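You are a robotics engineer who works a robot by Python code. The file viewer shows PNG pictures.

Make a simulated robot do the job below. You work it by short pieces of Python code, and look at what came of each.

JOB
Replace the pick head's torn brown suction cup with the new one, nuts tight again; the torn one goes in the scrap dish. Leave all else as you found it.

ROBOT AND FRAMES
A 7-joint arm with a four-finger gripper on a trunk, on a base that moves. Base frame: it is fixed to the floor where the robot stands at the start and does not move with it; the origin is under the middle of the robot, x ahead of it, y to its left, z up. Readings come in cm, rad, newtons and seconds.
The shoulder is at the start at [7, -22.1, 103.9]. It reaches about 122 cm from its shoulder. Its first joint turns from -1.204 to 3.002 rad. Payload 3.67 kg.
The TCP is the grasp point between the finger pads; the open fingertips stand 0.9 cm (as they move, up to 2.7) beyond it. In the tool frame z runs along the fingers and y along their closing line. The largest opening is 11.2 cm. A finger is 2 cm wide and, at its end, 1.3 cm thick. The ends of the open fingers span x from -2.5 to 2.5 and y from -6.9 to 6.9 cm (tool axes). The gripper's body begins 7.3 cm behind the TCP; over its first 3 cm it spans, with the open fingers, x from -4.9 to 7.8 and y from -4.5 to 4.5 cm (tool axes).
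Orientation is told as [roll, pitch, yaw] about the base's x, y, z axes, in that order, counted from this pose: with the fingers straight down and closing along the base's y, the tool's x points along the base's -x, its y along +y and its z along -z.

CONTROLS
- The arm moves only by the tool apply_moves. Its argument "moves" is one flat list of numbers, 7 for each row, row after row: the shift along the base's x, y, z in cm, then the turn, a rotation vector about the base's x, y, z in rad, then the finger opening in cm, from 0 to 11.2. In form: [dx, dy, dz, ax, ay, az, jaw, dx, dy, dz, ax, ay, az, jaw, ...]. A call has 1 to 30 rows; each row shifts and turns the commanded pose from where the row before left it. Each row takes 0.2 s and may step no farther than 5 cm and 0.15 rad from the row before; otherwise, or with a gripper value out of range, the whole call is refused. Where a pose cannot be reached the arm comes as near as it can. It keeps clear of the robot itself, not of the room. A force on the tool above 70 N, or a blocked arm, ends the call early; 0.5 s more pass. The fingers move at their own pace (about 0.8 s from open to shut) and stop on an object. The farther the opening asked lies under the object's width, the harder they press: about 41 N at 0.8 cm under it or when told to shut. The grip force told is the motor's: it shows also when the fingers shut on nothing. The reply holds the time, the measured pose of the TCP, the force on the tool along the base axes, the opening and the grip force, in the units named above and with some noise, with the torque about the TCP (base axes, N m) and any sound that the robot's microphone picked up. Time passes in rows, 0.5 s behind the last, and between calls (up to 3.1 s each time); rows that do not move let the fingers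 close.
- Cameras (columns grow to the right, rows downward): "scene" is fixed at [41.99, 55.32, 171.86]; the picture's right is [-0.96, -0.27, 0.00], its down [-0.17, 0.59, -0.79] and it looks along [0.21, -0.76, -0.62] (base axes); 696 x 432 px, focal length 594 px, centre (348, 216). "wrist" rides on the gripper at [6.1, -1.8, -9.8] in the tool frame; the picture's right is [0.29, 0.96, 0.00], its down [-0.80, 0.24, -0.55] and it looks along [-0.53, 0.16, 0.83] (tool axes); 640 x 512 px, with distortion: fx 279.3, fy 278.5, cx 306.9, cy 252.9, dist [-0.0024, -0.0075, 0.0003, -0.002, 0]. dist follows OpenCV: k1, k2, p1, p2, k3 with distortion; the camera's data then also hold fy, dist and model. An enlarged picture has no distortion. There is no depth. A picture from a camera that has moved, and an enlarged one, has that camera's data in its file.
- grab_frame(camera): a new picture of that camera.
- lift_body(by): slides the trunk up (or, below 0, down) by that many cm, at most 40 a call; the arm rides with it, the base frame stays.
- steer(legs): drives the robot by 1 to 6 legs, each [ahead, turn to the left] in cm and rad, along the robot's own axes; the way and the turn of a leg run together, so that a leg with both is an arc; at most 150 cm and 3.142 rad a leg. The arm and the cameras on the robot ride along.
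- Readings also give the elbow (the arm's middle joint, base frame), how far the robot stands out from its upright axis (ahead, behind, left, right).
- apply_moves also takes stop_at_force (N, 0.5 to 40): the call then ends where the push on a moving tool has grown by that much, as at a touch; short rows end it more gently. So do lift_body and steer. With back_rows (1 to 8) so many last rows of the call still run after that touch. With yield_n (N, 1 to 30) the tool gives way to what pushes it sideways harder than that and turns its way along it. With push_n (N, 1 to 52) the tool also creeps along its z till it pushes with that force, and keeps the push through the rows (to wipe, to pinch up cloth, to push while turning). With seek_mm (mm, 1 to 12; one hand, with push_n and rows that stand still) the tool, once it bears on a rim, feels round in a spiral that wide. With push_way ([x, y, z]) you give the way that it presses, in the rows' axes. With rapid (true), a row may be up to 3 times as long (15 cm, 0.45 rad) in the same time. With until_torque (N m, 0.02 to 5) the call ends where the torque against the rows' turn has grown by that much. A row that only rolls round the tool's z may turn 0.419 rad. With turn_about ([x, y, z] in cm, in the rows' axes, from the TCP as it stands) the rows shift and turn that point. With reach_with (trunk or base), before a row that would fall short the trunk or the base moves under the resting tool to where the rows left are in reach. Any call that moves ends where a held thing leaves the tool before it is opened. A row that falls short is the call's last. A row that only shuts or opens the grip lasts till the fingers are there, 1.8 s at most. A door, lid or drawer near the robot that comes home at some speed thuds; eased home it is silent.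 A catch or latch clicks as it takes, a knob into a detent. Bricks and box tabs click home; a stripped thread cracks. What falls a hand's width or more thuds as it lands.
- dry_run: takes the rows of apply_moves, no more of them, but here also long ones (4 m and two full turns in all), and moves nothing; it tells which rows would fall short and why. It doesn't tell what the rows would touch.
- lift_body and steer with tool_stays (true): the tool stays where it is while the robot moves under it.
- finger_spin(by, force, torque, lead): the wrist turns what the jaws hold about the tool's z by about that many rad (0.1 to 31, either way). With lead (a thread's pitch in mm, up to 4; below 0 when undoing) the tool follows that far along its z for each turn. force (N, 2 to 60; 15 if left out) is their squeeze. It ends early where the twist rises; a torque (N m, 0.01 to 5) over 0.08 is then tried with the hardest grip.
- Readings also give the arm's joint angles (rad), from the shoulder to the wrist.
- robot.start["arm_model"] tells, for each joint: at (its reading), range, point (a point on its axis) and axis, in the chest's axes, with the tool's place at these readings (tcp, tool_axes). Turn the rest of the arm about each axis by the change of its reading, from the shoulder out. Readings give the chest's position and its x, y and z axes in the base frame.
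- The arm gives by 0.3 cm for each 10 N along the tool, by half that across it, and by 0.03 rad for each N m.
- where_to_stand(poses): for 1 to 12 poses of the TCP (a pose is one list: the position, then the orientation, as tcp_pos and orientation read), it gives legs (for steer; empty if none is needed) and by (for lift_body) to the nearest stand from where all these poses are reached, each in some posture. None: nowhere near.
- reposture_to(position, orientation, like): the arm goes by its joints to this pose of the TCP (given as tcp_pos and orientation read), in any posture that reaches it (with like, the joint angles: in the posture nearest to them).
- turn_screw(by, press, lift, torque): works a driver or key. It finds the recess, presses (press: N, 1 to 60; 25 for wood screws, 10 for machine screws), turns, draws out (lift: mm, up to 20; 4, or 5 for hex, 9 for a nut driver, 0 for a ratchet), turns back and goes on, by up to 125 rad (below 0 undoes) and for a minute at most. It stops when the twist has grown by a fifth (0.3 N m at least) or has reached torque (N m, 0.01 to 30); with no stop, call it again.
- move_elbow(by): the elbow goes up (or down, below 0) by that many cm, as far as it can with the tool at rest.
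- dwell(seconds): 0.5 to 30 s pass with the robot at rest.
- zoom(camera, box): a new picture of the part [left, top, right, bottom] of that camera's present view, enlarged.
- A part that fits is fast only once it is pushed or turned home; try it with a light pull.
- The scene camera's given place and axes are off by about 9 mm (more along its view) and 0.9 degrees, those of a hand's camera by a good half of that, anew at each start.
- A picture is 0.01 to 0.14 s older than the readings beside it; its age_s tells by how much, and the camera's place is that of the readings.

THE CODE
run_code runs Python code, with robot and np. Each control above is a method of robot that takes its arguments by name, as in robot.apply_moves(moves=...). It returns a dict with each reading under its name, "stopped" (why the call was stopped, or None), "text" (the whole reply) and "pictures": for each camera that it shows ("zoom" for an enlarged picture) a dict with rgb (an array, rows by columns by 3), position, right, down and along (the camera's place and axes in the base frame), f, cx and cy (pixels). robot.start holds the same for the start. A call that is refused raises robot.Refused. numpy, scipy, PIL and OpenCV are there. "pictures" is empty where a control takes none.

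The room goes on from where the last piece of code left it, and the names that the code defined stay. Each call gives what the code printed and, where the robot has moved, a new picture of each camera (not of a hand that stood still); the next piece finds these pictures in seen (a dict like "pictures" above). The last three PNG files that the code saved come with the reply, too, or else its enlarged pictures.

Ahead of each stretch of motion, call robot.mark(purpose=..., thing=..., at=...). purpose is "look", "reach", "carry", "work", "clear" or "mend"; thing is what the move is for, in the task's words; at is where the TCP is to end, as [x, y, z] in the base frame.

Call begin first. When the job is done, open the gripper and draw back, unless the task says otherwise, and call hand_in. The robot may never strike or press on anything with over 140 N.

Request:
begin()

```text
The code runs in /workdir/runs/start0.
time_s: 0.0
tcp_pos: [42.59, -59.79, 112.04]
orientation: [0.001, -0.001, 0.0]
wrist_force: [-0.2, -0.2, 0.2]
torque: [0.01, -0.01, -0.01]
grip_width: 11.23
grasp_force: 0.1
joint angles: [2.96, -0.033, -0.918, 2.007, 0.188, -1.056, -1.002]
elbow: [18.58, -23.33, 154.91]
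trunk travel left (down, up): [-48.7, 35.3]
robot x, y, heading: [0.01, -0.18, 0.001]
stands out: [49.1, 28.0, 30.0, 67.5]
chest position: [-0.06, 0.04, 103.98]
chest axes: [[1.0, 0.0, -0.0001], [0.0, 1.0, 0.0004], [0.0001, -0.0004, 1.0]]
at 0 s; pictures: scene, wrist
```

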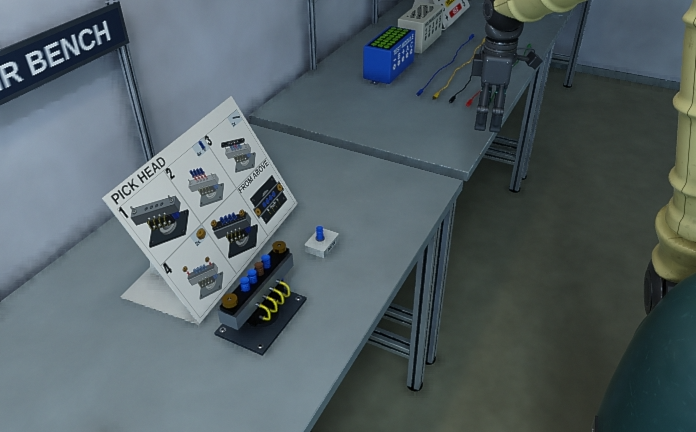

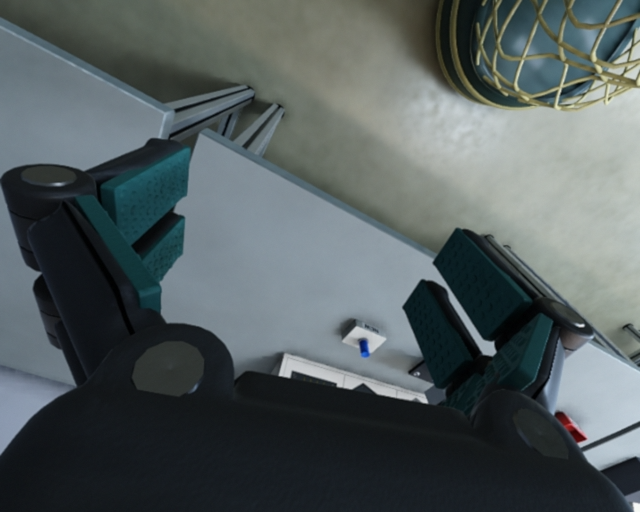

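```python
from PIL import Image
import cv2
print(robot.start.keys())
print(robot.start['arm_model'])
def sv(p,n):
    Image.fromarray(p['rgb'] if isinstance(p,dict) else p).save(n)
z1=robot.zoom(camera='scene',box=[95,90,305,330])['pictures']['zoom']; sv(z1,'a.png')
z2=robot.zoom(camera='scene',box=[200,230,330,360])['pictures']['zoom']; sv(z2,'b.png')
z3=robot.zoom(camera='scene',box=[285,210,360,270])['pictures']['zoom']; sv(z3,'c.png')
print({k:v for k,v in z1.items() if k!='rgb'}, z1['rgb'].shape)
```

```text
dict_keys(['stopped', 'text', 'time_s', 'tcp_pos', 'orientation', 'wrist_force', 'torque', 'grip_width', 'grasp_force', 'joint angles', 'elbow', 'trunk travel left (down, up)', 'robot x, y, heading', 'stands out', 'chest position', 'chest axes', 'pictures', 'arm_model'])
{'at': [2.96008, -0.03281, -0.91787, 2.00695, 0.18919, -1.05645, -1.0013], 'range': [[-1.15192, 2.96706], [-0.40143, 2.56563], [-2.56563, 2.56563], [0.03491, 2.51327], [-2.86234, 2.86234], [-2.00713, 2.00713], [-3.00197, 3.00197]], 'point': [[6.99, -13.57, 0.01], [6.99, -22.1, 0.02], [9.8, -21.59, 15.35], [18.57, -23.28, 50.83], [27.31, -35.67, 46.41], [42.65, -59.61, 30.38], [42.65, -59.61, 24.88]], 'axis': [[0.0, -1.0, 0.0004], [0.9836, -0.0001, -0.1805], [0.1804, 0.0332, 0.983], [0.7776, 0.6072, -0.1632], [0.4697, -0.7336, -0.4912], [-0.8424, -0.5389, -0.0006], [0.0011, -0.0005, -1.0]], 'slides': [False, False, False, False, False, False, False], 'tcp': [42.67, -59.62, 8.23], 'tool_axes': [[-1.0, 0.0004, -0.0011], [0.0004, 1.0, -0.0005], [0.0011, -0.0005, -1.0]]}
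{'position': array([ 41.99,  55.32, 171.86]), 'right': array([-0.9622, -0.2723,  0.    ]), 'down': array([-0.1676,  0.5922, -0.7882]), 'along': array([ 0.2146, -0.7584, -0.6155]), 'f': 1068.2, 'cx': 614.4, 'cy': 226.8, 'age_s': 0.124} (432, 696, 3)
at 0 s; pictures: a.png, b.png, c.png
```

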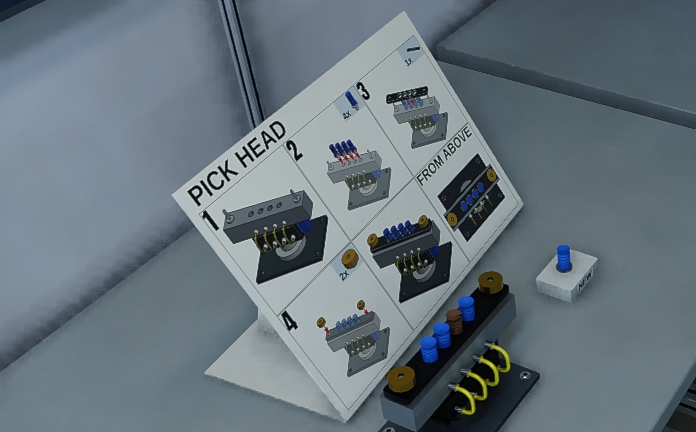

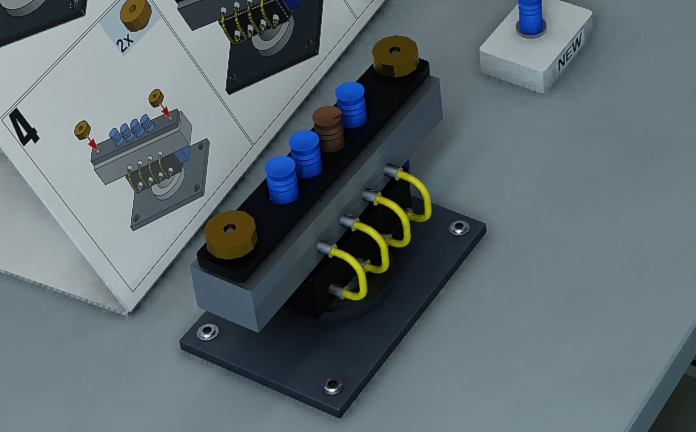

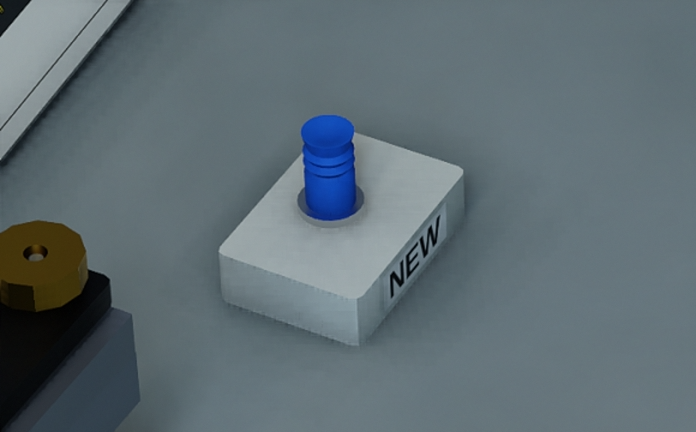

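```python
z1=robot.zoom(camera='scene',box=[170,130,245,210])['pictures']['zoom']; sv(z1,'a.png')
z2=robot.zoom(camera='scene',box=[205,105,280,180])['pictures']['zoom']; sv(z2,'b.png')
z3=robot.zoom(camera='scene',box=[200,165,300,260])['pictures']['zoom']; sv(z3,'c.png')
```

```text
at 0 s; pictures: a.png, b.png, c.png
```

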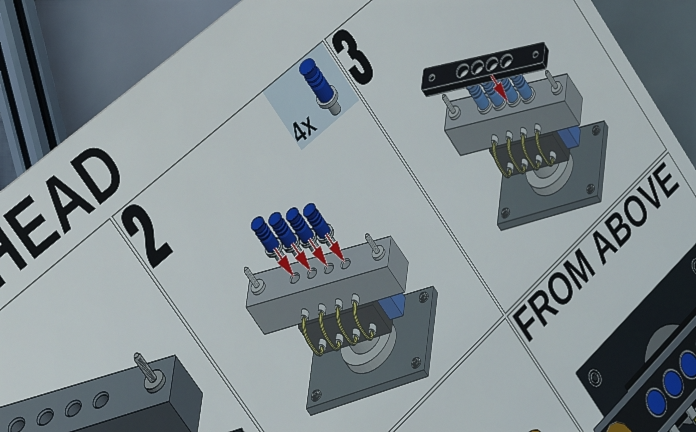

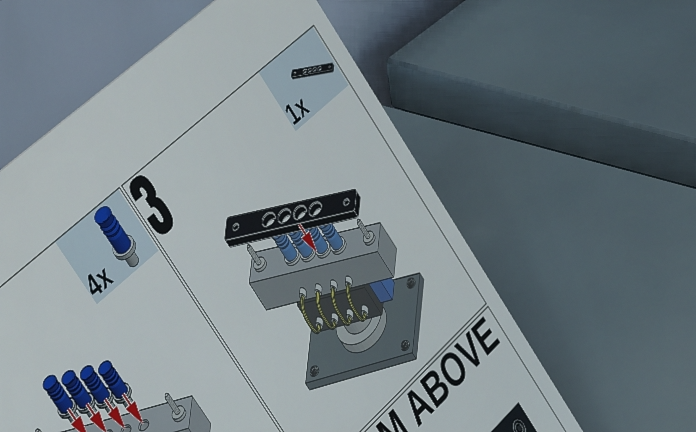

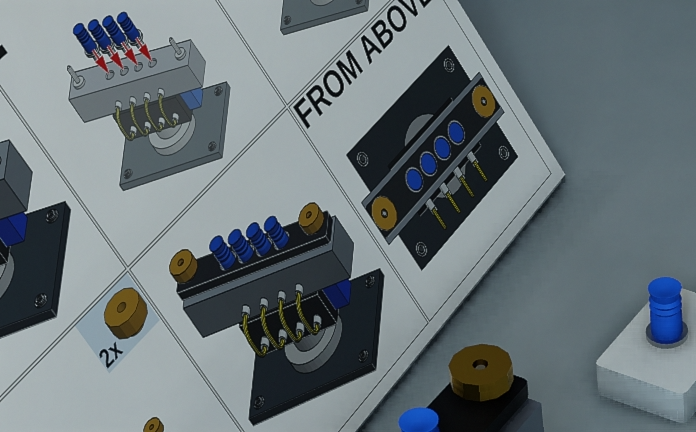

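```python
z1=robot.zoom(camera='wrist',box=[510,370,640,480])['pictures']['zoom']; sv(z1,'a.png')
z2=robot.zoom(camera='wrist',box=[320,300,450,400])['pictures']['zoom']; sv(z2,'b.png')
z3=robot.zoom(camera='scene',box=[215,235,305,320])['pictures']['zoom']; sv(z3,'c.png')
for z in (z1,z2,z3): print({k:v for k,v in z.items() if k!='rgb'}, z['rgb'].shape)
print({k:v for k,v in robot.start['pictures']['wrist'].items() if k!='rgb'})
```

```text
{'position': array([ 36.32, -61.49, 121.81]), 'right': array([-2.880e-01,  9.576e-01, -1.000e-04]), 'down': array([0.7962, 0.2395, 0.5556]), 'along': array([ 0.532 ,  0.16  , -0.8315]), 'f': 1178.6, 'cx': -856.3, 'cy': -499.6, 'age_s': 0.122} (512, 640, 3)
{'position': array([ 36.32, -61.49, 121.81]), 'right': array([-2.880e-01,  9.576e-01, -1.000e-04]), 'down': array([0.7962, 0.2395, 0.5556]), 'along': array([ 0.532 ,  0.16  , -0.8315]), 'f': 1363.8, 'cx': -64.3, 'cy': -221.3, 'age_s': 0.122} (512, 640, 3)
{'position': array([ 41.99,  55.32, 171.86]), 'right': array([-0.9622, -0.2723,  0.    ]), 'down': array([-0.1676,  0.5922, -0.7882]), 'along': array([ 0.2146, -0.7584, -0.6155]), 'f': 3016.1, 'cx': 795.2, 'cy': -96.6, 'age_s': 0.124} (432, 696, 3)
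{'position': array([ 36.32, -61.49, 121.81]), 'right': array([-2.880e-01,  9.576e-01, -1.000e-04]), 'down': array([0.7962, 0.2395, 0.5556]), 'along': array([ 0.532 ,  0.16  , -0.8315]), 'f': 279.3, 'cx': 306.9, 'cy': 252.9, 'fy': 278.5, 'dist': array([-0.0024, -0.0075,  0.0003, -0.002 ,  0.    ]), 'model': 'radial', 'age_s': 0.122}
at 0 s; pictures: a.png, b.png, c.png
```

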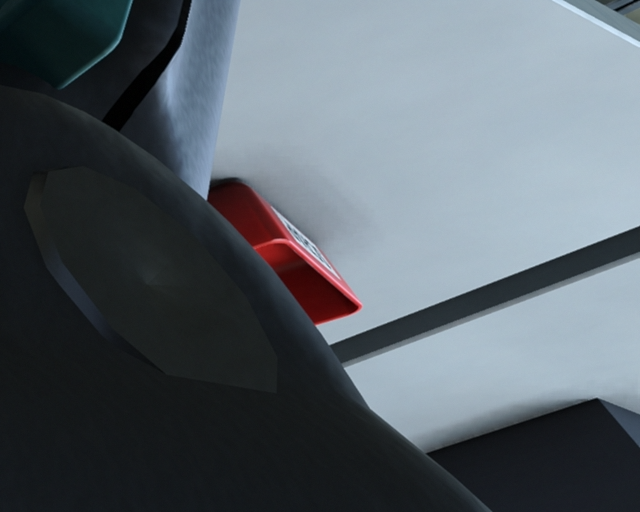

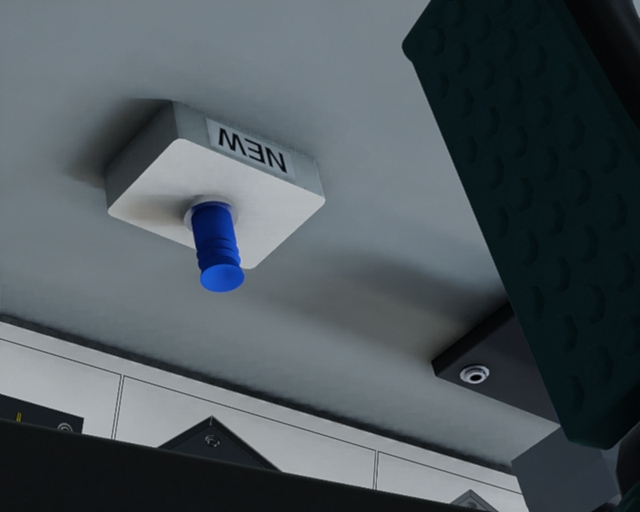

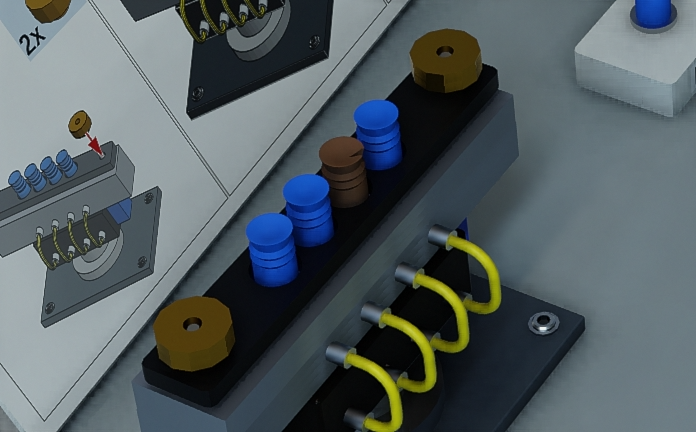

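```python
def ray(p,u,v):
    if 'dist' in p and p.get('dist') is not None:
        K=np.array([[p['f'],0,p['cx']],[0,p['fy'],p['cy']],[0,0,1.]])
        xy=cv2.undistortPoints(np.array([[[u,v]]],float),K,np.array(p['dist'],float))[0,0]
    else:
        xy=np.array([(u-p['cx'])/p['f'],(v-p['cy'])/p.get('fy',p['f'])])
    d=p['right']*xy[0]+p['down']*xy[1]+p['along']
    return np.array(p['position'],float),d/np.linalg.norm(d)
def tri(*rs):
    A=np.zeros((3,3));b=np.zeros(3)
    for o,d in rs:
        M=np.eye(3)-np.outer(d,d);A+=M;b+=M@o
    x=np.linalg.solve(A,b)
    return x,[float(np.linalg.norm(np.cross(x-o,d))) for o,d in rs]
def onz(p,u,v,z):
    o,d=ray(p,u,v);return o+d*(z-o[2])/d[2]
def proj(p,X):
    X=np.array(X,float)-p['position']
    x,y,z=X@p['right'],X@p['down'],X@p['along']
    if 'dist' in p and p.get('dist') is not None:
        K=np.array([[p['f'],0,p['cx']],[0,p['fy'],p['cy']],[0,0,1.]])
        return cv2.projectPoints(np.array([[x,y,z]]),np.zeros(3),np.zeros(3),K,np.array(p['dist'],float))[0][0,0]
    return np.array([p['cx']+p['f']*x/z,p['cy']+p.get('fy',p['f'])*y/z])
np.set_printoptions(precision=3,suppress=True)
W0=z2; WR=z1; SH=z3
SN=robot.zoom(camera='scene',box=[285,210,360,270])['pictures']['zoom']
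SB=robot.zoom(camera='scene',box=[200,230,330,360])['pictures']['zoom']
print('cup top',tri(ray(SN,328,131),ray(W0,222,277)))
print('collar',tri(ray(SN,331,202),ray(W0,211,215)))
print('block corner',tri(ray(SN,465,168),ray(W0,180,138)))
print('block corner2',tri(ray(SN,359,299),ray(W0,327,200)))
print('block corner3',tri(ray(SN,218,252),ray(W0,250,270)))
print('block bottom2',tri(ray(SN,359,346),ray(W0,318,159)))
print('block bottom1',tri(ray(SN,464,213),ray(W0,173,101)))
print('screw',tri(ray(SB,459,227),ray(W0,474,375)))
```

```text
cup top (array([ 74.884, -39.001,  90.356]), [0.274704045243664, 0.27470404524364134])
collar (array([ 74.848, -38.961,  87.598]), [0.2833917358349181, 0.2833917358349089])
block corner (array([ 71.35 , -41.705,  87.495]), [0.34257049780029863, 0.3425704978003106])
block corner2 (array([ 72.734, -35.042,  87.554]), [0.23139742778430425, 0.23139742778429534])
block corner3 (array([ 77.55 , -36.049,  87.456]), [0.19571426747704251, 0.19571426747702603])
block bottom2 (array([ 72.708, -34.987,  85.659]), [0.3083936246171166, 0.30839362461711634])
block bottom1 (array([ 71.381, -41.696,  85.667]), [0.35953221433054405, 0.3595322143305331])
screw (array([ 77.013, -24.226,  86.794]), [3.275693361596255, 3.2756933615962667])
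at 0 s; pictures: 011_zoom.png, 012_zoom.png
```

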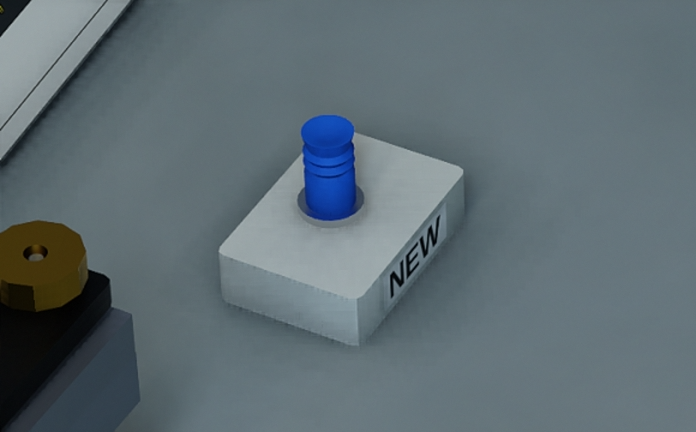

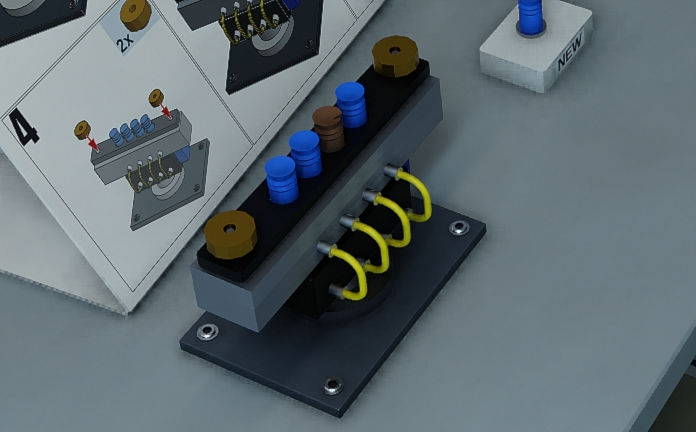

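```python
S0=robot.start['pictures']['scene']; WW=robot.start['pictures']['wrist']
for n,uv in dict(s1=(459,227),s2=(333,385),s3=(207,331),c1=(487,224),c2=(340,410),c3=(180,341)).items(): print(n,onz(SB,*uv,86.3))
print('wrist screw',onz(W0,474,375,86.3), onz(W0,436,375,86.3))
for z in (94,95,96,97,98,99,100):
    a=onz(SH,193,324,z);b=onz(SH,446,51,z);print(z,a,b,(a+b)/2,np.linalg.norm(a-b))
print('board',[onz(S0,*uv,85.6) for uv in [(199,323),(298,204),(121,296)]])
print('table',[onz(S0,*uv,85.6) for uv in [(462,181),(305,431),(250,122),(0,302)]])
print('dish',[onz(WR,*uv,z) for uv,z in [((243,181),85.6),((287,240),89),((362,308),89),((287,240),88),((362,308),88)]])
print('edge',[onz(WR,*uv,85.6) for uv in [(340,343),(635,228)]])
print('edge',[onz(WW,*uv,85.6) for uv in [(201,133),(430,256)]])
```

```text
s1 [ 74.07  -21.824  86.3  ]
s2 [76.717 -8.601 86.3  ]
s3 [ 85.07  -10.269  86.3  ]
c1 [ 72.538 -22.515  86.3  ]
c2 [75.688 -7.099 86.3  ]
c3 [86.215 -9.181 86.3  ]
wrist screw [ 82.559 -22.718  86.3  ] [ 83.043 -24.327  86.3  ]
94 [ 83.135 -11.381  94.   ] [ 79.821 -27.756  94.   ] [ 81.478 -19.569  94.   ] 16.70726111819602
95 [ 82.606 -10.524  95.   ] [ 79.335 -26.689  95.   ] [ 80.97  -18.607  95.   ] 16.492680317808198
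96 [82.078 -9.668 96.   ] [ 78.849 -25.622  96.   ] [ 80.463 -17.645  96.   ] 16.27809951742036
97 [81.549 -8.811 97.   ] [ 78.363 -24.555  97.   ] [ 79.956 -16.683  97.   ] 16.06351871703254
98 [81.021 -7.954 98.   ] [ 77.877 -23.488  98.   ] [ 79.449 -15.721  98.   ] 15.848937916644712
99 [80.493 -7.098 99.   ] [ 77.391 -22.421  99.   ] [ 78.942 -14.76   99.   ] 15.63435711625689
100 [ 79.964  -6.241 100.   ] [ 76.905 -21.354 100.   ] [ 78.435 -13.798 100.   ] 15.419776315869067
board [array([ 90.488, -11.091,  85.6  ]), array([ 85.015, -52.214,  85.6  ]), array([108.922, -13.333,  85.6  ])]
table [array([ 48.003, -72.872,  85.6  ]), array([63.396,  5.141, 85.6  ]), array([112.316, -86.594,  85.6  ]), array([131.18 ,  -5.313,  85.6  ])]
dish [array([87.588, 22.98 , 85.6  ]), array([87.427, 22.699, 89.   ]), array([93.068, 34.122, 89.   ]), array([88.984, 25.265, 88.   ]), array([94.798, 37.037, 88.   ])]
edge [array([103.747,  47.142,  85.6  ]), array([85.164, 51.114, 85.6  ])]
edge [array([ 46.4  , -71.829,  85.6  ]), array([ 54.459, -35.775,  85.6  ])]
at 0 s; pictures: none, as the robot has not moved
```

```python
A=onz(SH,193,324,97.9);B=onz(SH,446,51,97.9)
u=(A-B)/np.linalg.norm(A-B); n=np.array([u[1],-u[0],0]); C=(A+B)/2
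print(A,B,u,n,C)
def onpl(p,uu,vv,P,N):
    o,d=ray(p,uu,vv);return o+d*((P-o)@N)/(d@N)
def loc(X): return np.array([(X-C)@n,(X-C)@u,X[2]])
for uv in [(270,229),(306,190),(342,152),(377,115)]:
    print(loc(onpl(SH,*uv,C,n)))
D=np.dot(A-SH['position'],SH['along'])
print('nut dia',(235-153)/SH['f']*D,'cup dia',(294-247)/SH['f']*D*1.03)
z1=robot.zoom(camera='scene',box=[450,40,550,140])['pictures']['zoom']; sv(z1,'a.png')
z2=robot.zoom(camera='wrist',box=[380,200,600,420])['pictures']['zoom']; sv(z2,'b.png')
z3=robot.zoom(camera='wrist',box=[0,120,240,340])['pictures']['zoom']; sv(z3,'c.png')
G1,G2,G3=z1,z2,z3
```

```text
[81.074 -8.04  97.9  ] [ 77.926 -23.595  97.9  ] [0.198 0.98  0.   ] [ 0.98  -0.198  0.   ] [ 79.5   -15.818  97.9  ]
[-0.     3.354 98.396]
[ 0.     1.161 98.41 ]
[-0.    -1.089 98.381]
[ 0.    -3.343 98.355]
nut dia 2.772084599710661 cup dia 1.6365440911218672
at 0 s; pictures: a.png, b.png, c.png
```

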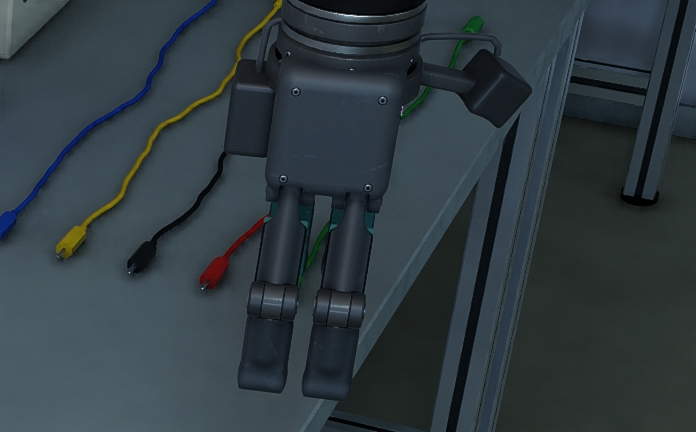

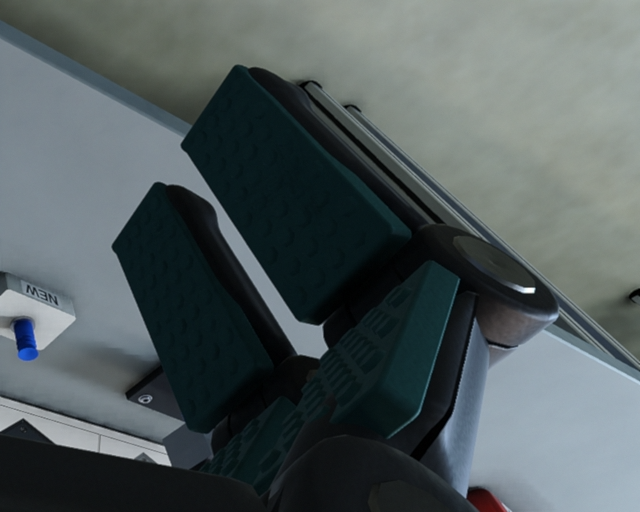

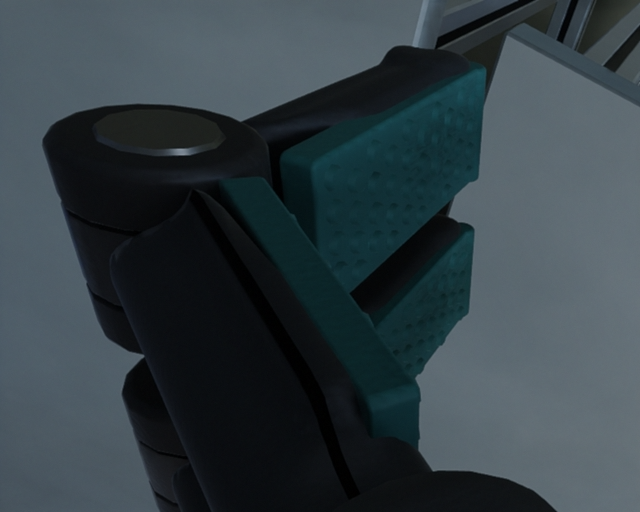

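```python
from scipy.spatial.transform import Rotation as Rot
R0=np.diag([-1.,1,-1])
def Rof(o): return Rot.from_euler('xyz',o).as_matrix()@R0
def eul(R): return Rot.from_matrix(R@R0.T).as_euler('xyz')
st=robot.start
T=np.array(st['tcp_pos']);R=Rof(st['orientation'])
def tl(p,uv,x,T,R):
    return R.T@(onpl(p,*uv,T+R[:,0]*x,R[:,0])-T)
for nm,uv,x in [('pivL',(169,368),2.8),('pivR',(541,432),2.8),('j2L',(48,176),2.55),('j2R',(566,313),2.55)]:
    print(nm,tl(WW,uv,x,T,R))
for nm,p,uv,x in [('tip',G2,(236,66),2.5),('tip',G2,(181,146),.5),('tip',G2,(156,183),-.5),('tip',G2,(112,247),-2.5),('padtop',G2,(392,238),2.5),('padtop',G2,(301,321),.5),('tipL',G3,(482,66),2.5),('tipL',G3,(478,178),.5),('tipL',G3,(472,225),-.5),('tipL',G3,(469,300),-2.5)]:
    print(nm,tl(p,uv,x,T,R))
yaw0=-0.2
for s in (1,-1):
    yw=yaw0+s*np.pi/2
    Rg=Rof([0,0,yw])
    for tilt in (0.6,-0.6):
        Rt=Rg@Rot.from_rotvec([0,tilt,0]).as_matrix()
        poses=[[81,-8,99.5,0,0,yw],[78,-23.6,99.5,0,0,yw],[79.3,-17,100]+list(eul(Rt)),[74.9,-39,92]+list(eul(Rt)),[66,-15,88.5,0,0,yw]]
        print(s,tilt,Rt[:,2],robot.where_to_stand(poses=poses)['text'],'|',robot.where_to_stand(poses=poses+[[92,28,93]+list(eul(Rt))])['text'])
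```

```text
pivL [ 2.8   -2.428 -7.697]
pivR [ 2.8    3.18  -7.756]
j2L [ 2.55  -6.817 -3.447]
j2R [ 2.55   7.824 -3.692]
tip [2.5   6.367 1.099]
tip [0.5   6.343 1.082]
tip [-0.5    6.29   1.007]
tip [-2.5    6.257  0.977]
padtop [ 2.5    6.279 -3.671]
padtop [ 0.5    6.506 -3.415]
tipL [ 2.5   -5.328  1.477]
tipL [ 0.5   -5.23   1.345]
tipL [-0.5   -5.276  1.325]
tipL [-2.5   -5.334  1.615]
1 0.6 [-0.112 -0.553 -0.825] legs: []
by: 0.0 | legs: [[0.0, 0.785], [31.82, 0.0], [0.0, -0.785]]
by: 0.0
1 -0.6 [ 0.112  0.553 -0.825] legs: []
by: 0.0 | legs: [[0.0, 0.785], [10.61, 0.0], [0.0, -0.785]]
by: 0.0
-1 0.6 [ 0.112  0.553 -0.825] legs: []
by: 0.0 | legs: [[0.0, 0.785], [10.61, 0.0], [0.0, -0.785]]
by: 0.0
-1 -0.6 [-0.112 -0.553 -0.825] legs: []
by: 0.0 | legs: [[0.0, 0.785], [31.82, 0.0], [0.0, -0.785]]
by: 0.0
at 0 s; pictures: scene, wrist
```

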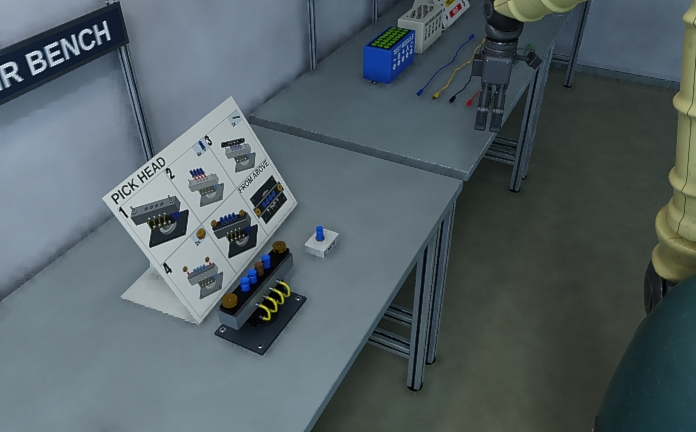

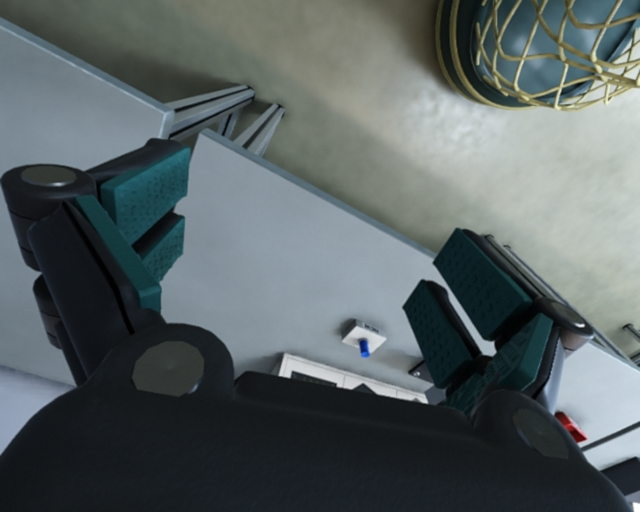

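```python
YW=-0.2+np.pi/2
for yw in (1.37,1.0,0.6,0.3):
  for tilt in (-0.6,-0.8,-1.0):
    Rt=Rof([0,0,yw])@Rot.from_rotvec([0,tilt,0]).as_matrix()
    print(yw,tilt,Rt[:,2],robot.where_to_stand(poses=[[94,27,92]+list(eul(Rt))])['text'].replace('\n',' '))
print(robot.dry_run(moves=[36,40,-3,0,0,YW,5, 0,0,-9,0,0,0,5])['text'])
```

```text
1.37 -0.6 [ 0.113  0.553 -0.825] legs: [[15.0, 0.0]] by: 0.0
1.37 -0.8 [ 0.143  0.703 -0.697] legs: [[0.0, 0.785], [10.61, 0.0], [0.0, -0.785]] by: 0.0
1.37 -1.0 [ 0.168  0.825 -0.54 ] legs: [[0.0, 0.785], [10.61, 0.0], [0.0, -0.785]] by: 0.0
1.0 -0.6 [ 0.305  0.475 -0.825] legs: [[0.0, 0.785], [10.61, 0.0], [0.0, -0.785]] by: 0.0
1.0 -0.8 [ 0.388  0.604 -0.697] legs: [[7.5, 0.0]] by: 0.0
1.0 -1.0 [ 0.455  0.708 -0.54 ] legs: [[7.5, 0.0]] by: 0.0
0.6 -0.6 [ 0.466  0.319 -0.825] legs: [[0.0, 0.785], [10.61, 0.0], [0.0, -0.785]] by: 0.0
0.6 -0.8 [ 0.592  0.405 -0.697] legs: [[0.0, 0.262]] by: 0.0
0.6 -1.0 [ 0.694  0.475 -0.54 ] legs: [] by: 0.0
0.3 -0.6 [ 0.539  0.167 -0.825] legs: [[0.0, 0.785], [10.61, 0.0], [0.0, -0.785]] by: 0.0
0.3 -0.8 [ 0.685  0.212 -0.697] legs: [[7.5, 0.0]] by: -10.0
0.3 -1.0 [ 0.804  0.249 -0.54 ] legs: [[0.0, -1.571], [-7.5, 0.0], [0.0, 1.571]] by: 0.0
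every row is in reach
at 0 s; pictures: scene, wrist
```

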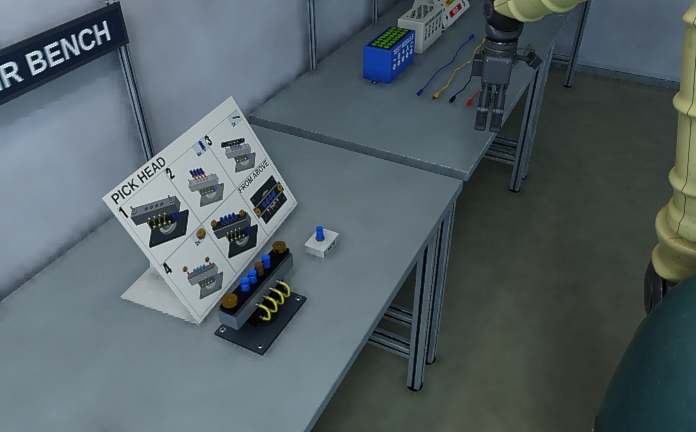

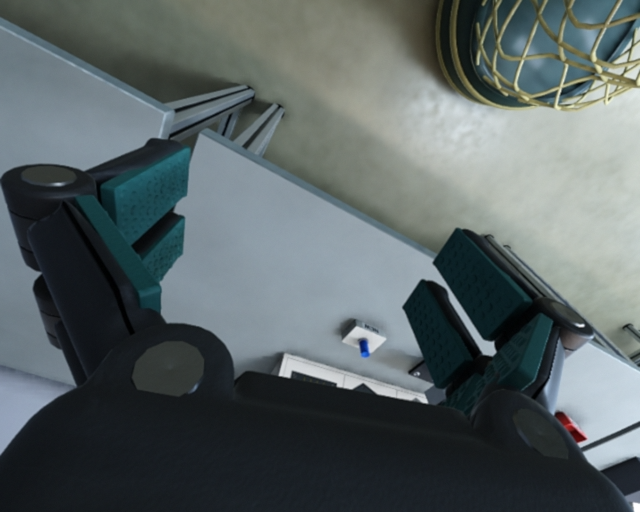

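```python
Rg=Rof([0,0,YW]); Rt=Rg@Rot.from_rotvec([0,-0.6,0]).as_matrix()
Rd=Rof([0,0,1.0])@Rot.from_rotvec([0,-0.6,0]).as_matrix()
P=[([81,-8,99.5],Rg),([78,-23.6,99.5],Rg),([79.3,-17,100],Rt),([74.9,-39,92],Rt),([66,-15,88.5],Rg),([67,-30,88.5],Rg)]
for s,a in [(10,.2),(10,.3),(12,.25),(15,.25),(8,.35)]:
    pos=np.array([s/a*np.sin(a),s/a*(1-np.cos(a)),0]);Rb=Rot.from_rotvec([0,0,a]).as_matrix()
    f=lambda P:[list(Rb.T@(np.array(p)-pos))+list(eul(Rb.T@r)) for p,r in P]
    print(s,a,'tcp',Rb@T+pos,[robot.where_to_stand(poses=f(P+[e]))['text'].replace('\n',' ') for e in [([94,27,92],Rt),([97,30,92],Rt),([97,30,92],Rd)]])
```

```text
10 0.2 tcp [ 63.553 -49.14  112.04 ] ['legs: [] by: 0.0', 'legs: [] by: 0.0', 'legs: [] by: 0.0']
10 0.3 tcp [ 68.208 -43.045 112.04 ] ['legs: [] by: 0.0', 'legs: [] by: 0.0', 'legs: [] by: 0.0']
12 0.25 tcp [ 67.934 -45.902 112.04 ] ['legs: [] by: 0.0', 'legs: [] by: 0.0', 'legs: [] by: 0.0']
15 0.25 tcp [ 70.903 -45.529 112.04 ] ['legs: [] by: 0.0', 'legs: [] by: 0.0', 'legs: [] by: 0.0']
8 0.35 tcp [ 68.347 -40.175 112.04 ] ['legs: [] by: 0.0', 'legs: [] by: 0.0', 'legs: [] by: 0.0']
at 0 s; pictures: scene, wrist
```

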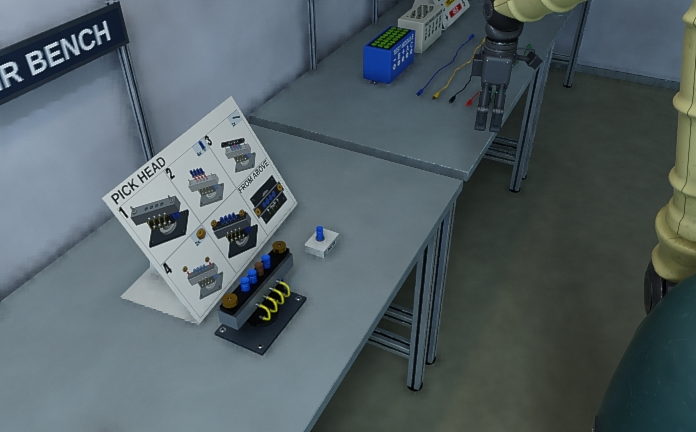

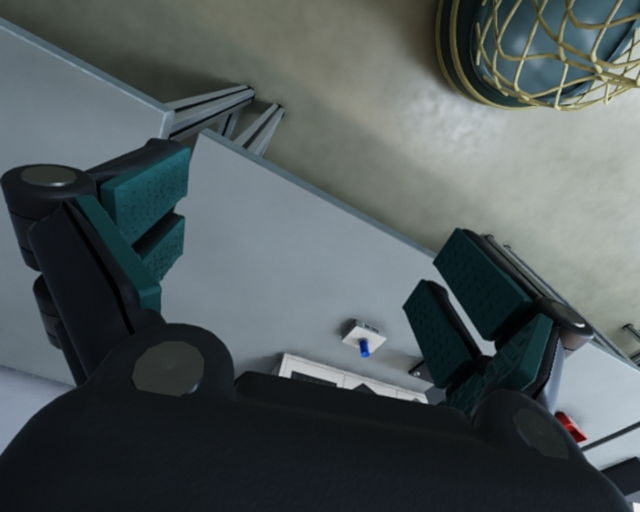

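```python
LOG=[]
def show(r):
    print('stop:',r.get('stopped'),'| t',r['time_s'],'tcp',r['tcp_pos'],'ori',r['orientation'],'F',r['wrist_force'],'M',r['torque'],'w',r['grip_width'],'g',r['grasp_force'])
    for l in r['text'].split('\n'):
        if not any(l.startswith(k) for k in ['time_s','tcp_pos','orientation','wrist_force','torque:','grip_width','grasp_force','elbow','trunk','robot x','stands','chest','at ']): print('  ',l)
    LOG.append(r); return r
robot.mark(purpose='reach',thing='right nut of the pick head',at=[68,-43,112])
r=show(robot.steer(legs=[[10,0.3]]))
print(r['text'])
```

```text
stop: None | t 1.6 tcp [68.54, -42.65, 112.01] ori [-0.001, 0.001, 0.303] F [0.8, 0.4, -0.1] M [0.01, 0.02, 0.01] w 11.23 g 0.0
   joint angles: [2.96, -0.031, -0.916, 2.005, 0.188, -1.058, -1.0]
time_s: 1.6
tcp_pos: [68.54, -42.65, 112.01]
orientation: [-0.001, 0.001, 0.303]
wrist_force: [0.8, 0.4, -0.1]
torque: [0.01, 0.02, 0.01]
grip_width: 11.23
grasp_force: 0.0
joint angles: [2.96, -0.031, -0.916, 2.005, 0.188, -1.058, -1.0]
elbow: [34.5, -15.02, 154.78]
trunk travel left (down, up): [-48.7, 35.3]
robot x, y, heading: [10.24, 1.4, 0.304]
stands out: [49.3, 28.0, 30.0, 67.5]
chest position: [10.08, 1.47, 103.84]
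chest axes: [[0.9543, 0.2988, -0.0008], [-0.2988, 0.9543, 0.0002], [0.0008, 0.0, 1.0]]
at 2 s; pictures: scene, wrist
```

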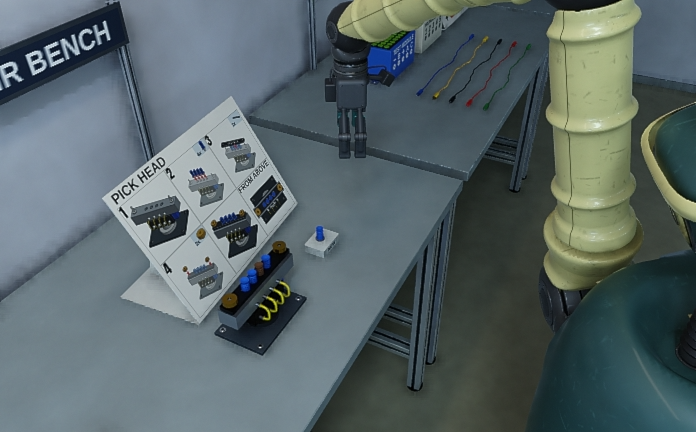

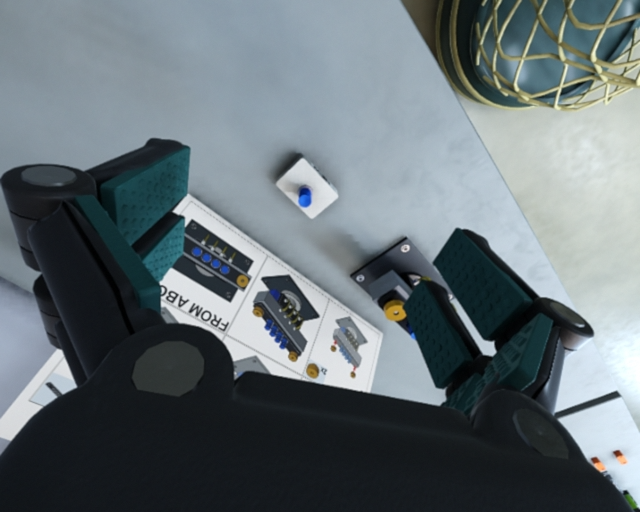

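```python
def Z(cam,box,n=None):
    r=robot.zoom(camera=cam,box=[int(round(b)) for b in box]); p=r['pictures']['zoom']
    p['r']={k:v for k,v in r.items() if k!='pictures'}
    if n: sv(p,n)
    return p
V1=seen['wrist']
V1a=Z('wrist',[255,140,361,225],'a.png')
V1b=Z('wrist',[335,230,455,326],'b.png')
S1=Z('scene',[300,100,410,168],'c.png')
print(V1a['r'])
for p in (V1,V1a,V1b): print({k:v for k,v in p.items() if k not in('rgb','r')})
g=robot.grab_frame(camera='wrist'); print(g['text'], g.keys(), {k:v for k,v in g['pictures']['wrist'].items() if k!='rgb'})
```

```text
{'stopped': None, 'text': '5.99 times; it has an f, cx and cy of its own', '5.99 times; it has an f, cx and cy of its own': ''}
{'position': array([ 63.19, -46.21, 121.85]), 'right': array([-0.559,  0.829,  0.002]), 'down': array([0.691, 0.465, 0.554]), 'along': array([ 0.459,  0.311, -0.832]), 'f': 279.3, 'cx': 306.9, 'cy': 252.9, 'fy': 278.5, 'dist': array([-0.002, -0.007,  0.   , -0.002,  0.   ]), 'model': 'radial', 'age_s': 0.114}
{'position': array([ 63.19, -46.21, 121.85]), 'right': array([-0.559,  0.829,  0.002]), 'down': array([0.691, 0.465, 0.554]), 'along': array([ 0.459,  0.311, -0.832]), 'f': 1673.0, 'cx': 312.7, 'cy': 679.5, 'age_s': 0.114}
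{'position': array([ 63.19, -46.21, 121.85]), 'right': array([-0.559,  0.829,  0.002]), 'down': array([0.691, 0.465, 0.554]), 'along': array([ 0.459,  0.311, -0.832]), 'f': 1479.6, 'cx': -149.0, 'cy': 122.1, 'age_s': 0.114}
taken dict_keys(['stopped', 'text', 'taken', 'pictures']) {'position': array([ 63.19, -46.21, 121.85]), 'right': array([-0.559,  0.829,  0.002]), 'down': array([0.691, 0.465, 0.554]), 'along': array([ 0.459,  0.311, -0.832]), 'f': 279.3, 'cx': 306.9, 'cy': 252.9, 'fy': 278.5, 'dist': array([-0.002, -0.007,  0.   , -0.002,  0.   ]), 'model': 'radial', 'age_s': 0.114}
at 2 s; pictures: a.png, b.png, c.png
```

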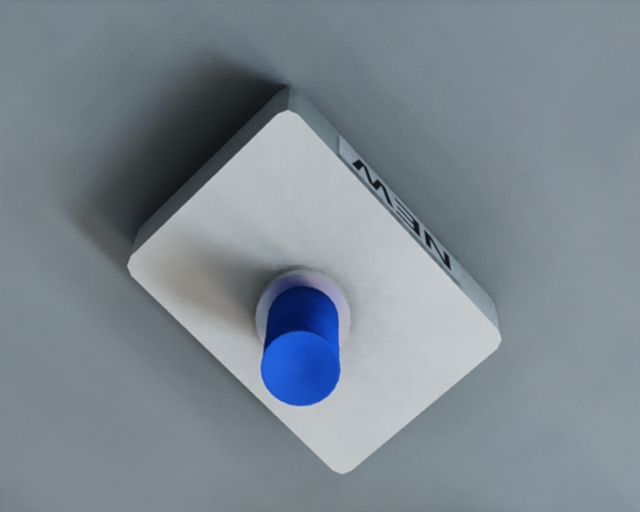

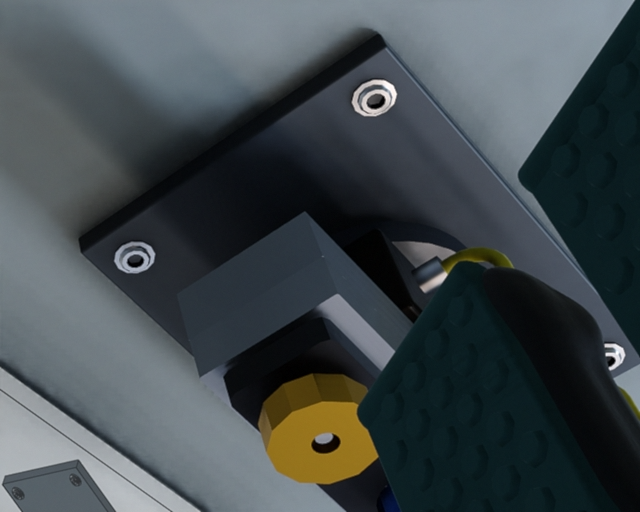

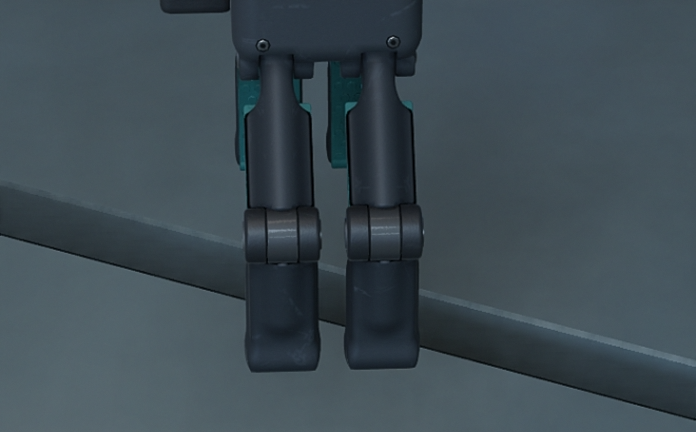

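```python
print('nutR',tri(ray(SH,446,51),ray(V1b,326,443)))
print('cup',tri(ray(SN,328,131),ray(W0,222,277),ray(V1a,301,368)))
def cur():
    r=LOG[-1]; return np.array(r['tcp_pos'],float),Rof(r['orientation'])
JAW=11.2
def plan(wps,R1=None,jaw=None,vmax=4.5,amax=0.14,P0=None,R0_=None,rot_span=(0,1),jaw_span=(0,1),nmin=2,rad=3.0):
    # smooth path through waypoints, rounded corners, eased at both ends
    p,Rc=cur()
    if P0 is not None:p=np.array(P0,float)
    if R0_ is not None:Rc=R0_
    pts=[p]+[np.array(w,float) for w in wps]
    dense=[pts[0]]
    for i in range(1,len(pts)-1):
        a,b,c=pts[i-1],pts[i],pts[i+1]
        la,lc=np.linalg.norm(b-a),np.linalg.norm(c-b)
        ra=min(rad,la*.5);rc=min(rad,lc*.5)
        q0=b+(a-b)/la*ra;q1=b+(c-b)/lc*rc
        for t in np.linspace(0,1,12): dense.append((1-t)**2*q0+2*t*(1-t)*b+t*t*q1)
    dense.append(pts[-1]);dense=np.array(dense)
    s=np.r_[0,np.cumsum(np.linalg.norm(np.diff(dense,axis=0),axis=1))];L=s[-1]
    rv=np.zeros(3) if R1 is None else Rot.from_matrix(R1@Rc.T).as_rotvec()
    j1=JAW if jaw is None else jaw
    for N in range(nmin,61):
        t=(np.arange(N)+.5)/N; v=np.minimum(1,np.minimum(t,1-t)/0.25+0.1); e=np.r_[0,np.cumsum(v)]/v.sum()
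        Pq=np.array([np.interp(e*L,s,dense[:,k]) for k in range(3)]).T
        er=np.clip((e-rot_span[0])/(rot_span[1]-rot_span[0]),0,1)
        ej=np.clip((e-jaw_span[0])/(jaw_span[1]-jaw_span[0]),0,1)
        dP=np.diff(Pq,axis=0);dR=np.diff(er)[:,None]*rv
        if np.linalg.norm(dP,axis=1).max()<=vmax and np.linalg.norm(dR,axis=1).max()<=amax:break
    return np.c_[dP,dR,JAW+(j1-JAW)*ej[1:]]
def run(rows,**kw):
    global JAW
    rows=np.array(rows,float).reshape(-1,7)
    for i in range(0,len(rows),30):
        r=robot.apply_moves(moves=[float(x) for x in rows[i:i+30].ravel()],**kw); show(r)
        if r['stopped']:break
    JAW=float(rows[-1,6]); return r
def go(wps,R1=None,jaw=None,kw={},**k): return run(plan(wps,R1,jaw,**k),**kw)
robot.mark(purpose='reach',thing='right nut of the pick head',at=[77.5,-24.5,105])
r=go([[75.5,-29,110],[77.5,-24.5,105]],Rg,5.0,jaw_span=(0,0.6))
V2=r['pictures']['wrist'];V2['r']=r
V2a=Z('wrist',[230,150,430,310],'a.png');V2b=Z('wrist',[230,230,430,390],'b.png')
S2=Z('scene',[215,170,345,270],'c.png')
```

```text
nutR (array([ 77.724, -23.413,  97.998]), [0.13931039707488055, 0.13931039707484183])
cup (array([ 74.694, -38.93 ,  90.4  ]), [0.41507580155330415, 0.1777371297546853, 0.28380275196802307])
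stop: None | t 4.1 tcp [77.52, -24.43, 104.94] ori [0.002, 0.005, 1.37] F [0.3, 0.0, -0.4] M [0.02, -0.04, 0.02] w 4.98 g 0.0
   joint angles: [2.843, -0.101, -0.574, 2.019, 0.298, -0.942, -1.78]
   joints allow a turn about the tool's z of: [0.698, -1.571]
Traceback (most recent call last):
  File "code12", line 42, in <module>
    V2=r['pictures']['wrist'];V2['r']=r
       ~~~~~~~~~~~~~^^^^^^^^^
KeyError: 'wrist'
at 4 s; pictures: scene, wrist
```

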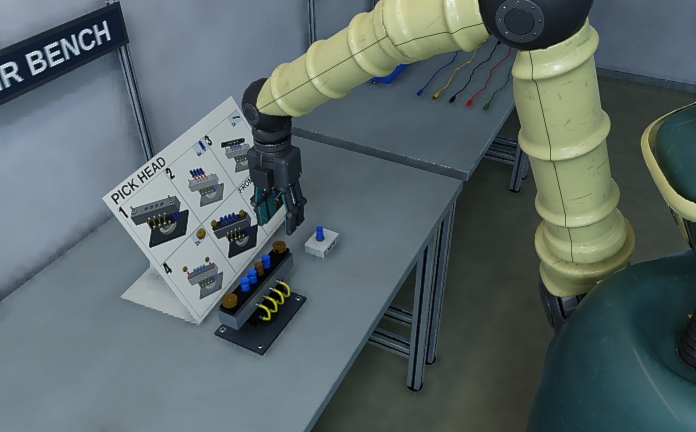

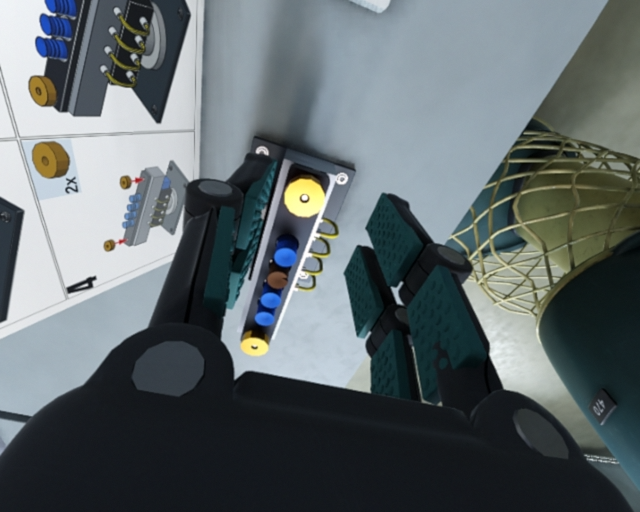

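```python
V2=seen['wrist']
V2a=Z('wrist',[240,125,365,225],'a.png');V2b=Z('wrist',[195,228,360,360],'b.png')
V2c=Z('wrist',[310,185,500,337],'c.png')
print({k:v for k,v in V2.items() if k not in('rgb','r')})
```

```text
{'position': array([ 77.99, -30.57, 114.87]), 'right': array([-0.996, -0.092,  0.003]), 'down': array([-0.075,  0.83 ,  0.552]), 'along': array([-0.053,  0.549, -0.834]), 'f': 279.3, 'cx': 306.9, 'cy': 252.9, 'fy': 278.5, 'dist': array([-0.002, -0.007,  0.   , -0.002,  0.   ]), 'model': 'radial', 'age_s': 0.104}
at 4 s; pictures: a.png, b.png, c.png
```

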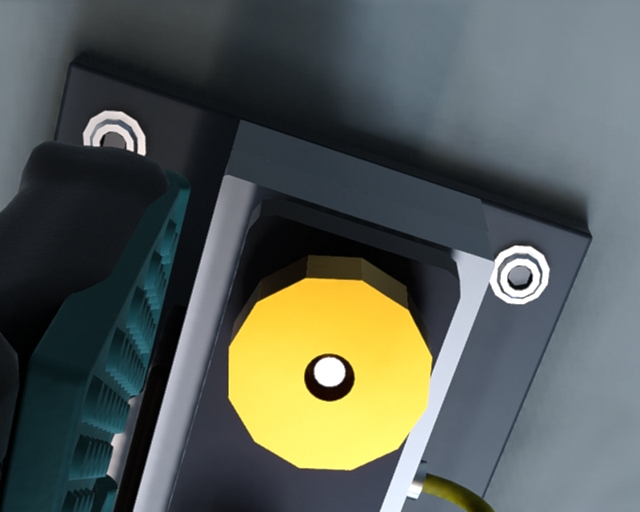

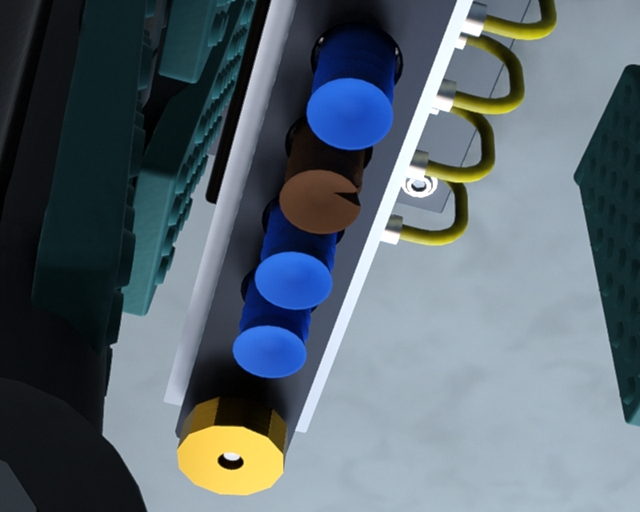

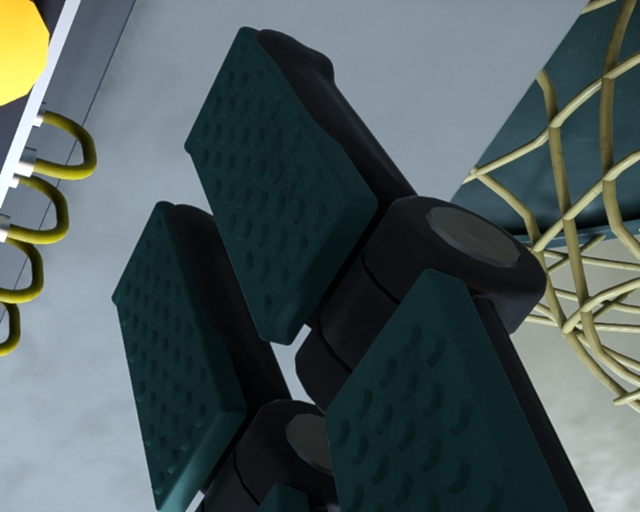

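```python
V2d=Z('wrist',[130,145,345,317],'a.png')
S2=Z('scene',[220,185,336,257],'b.png')
V2e=Z('wrist',[90,300,250,428],'c.png')
```

```text
at 4 s; pictures: a.png, b.png, c.png
```

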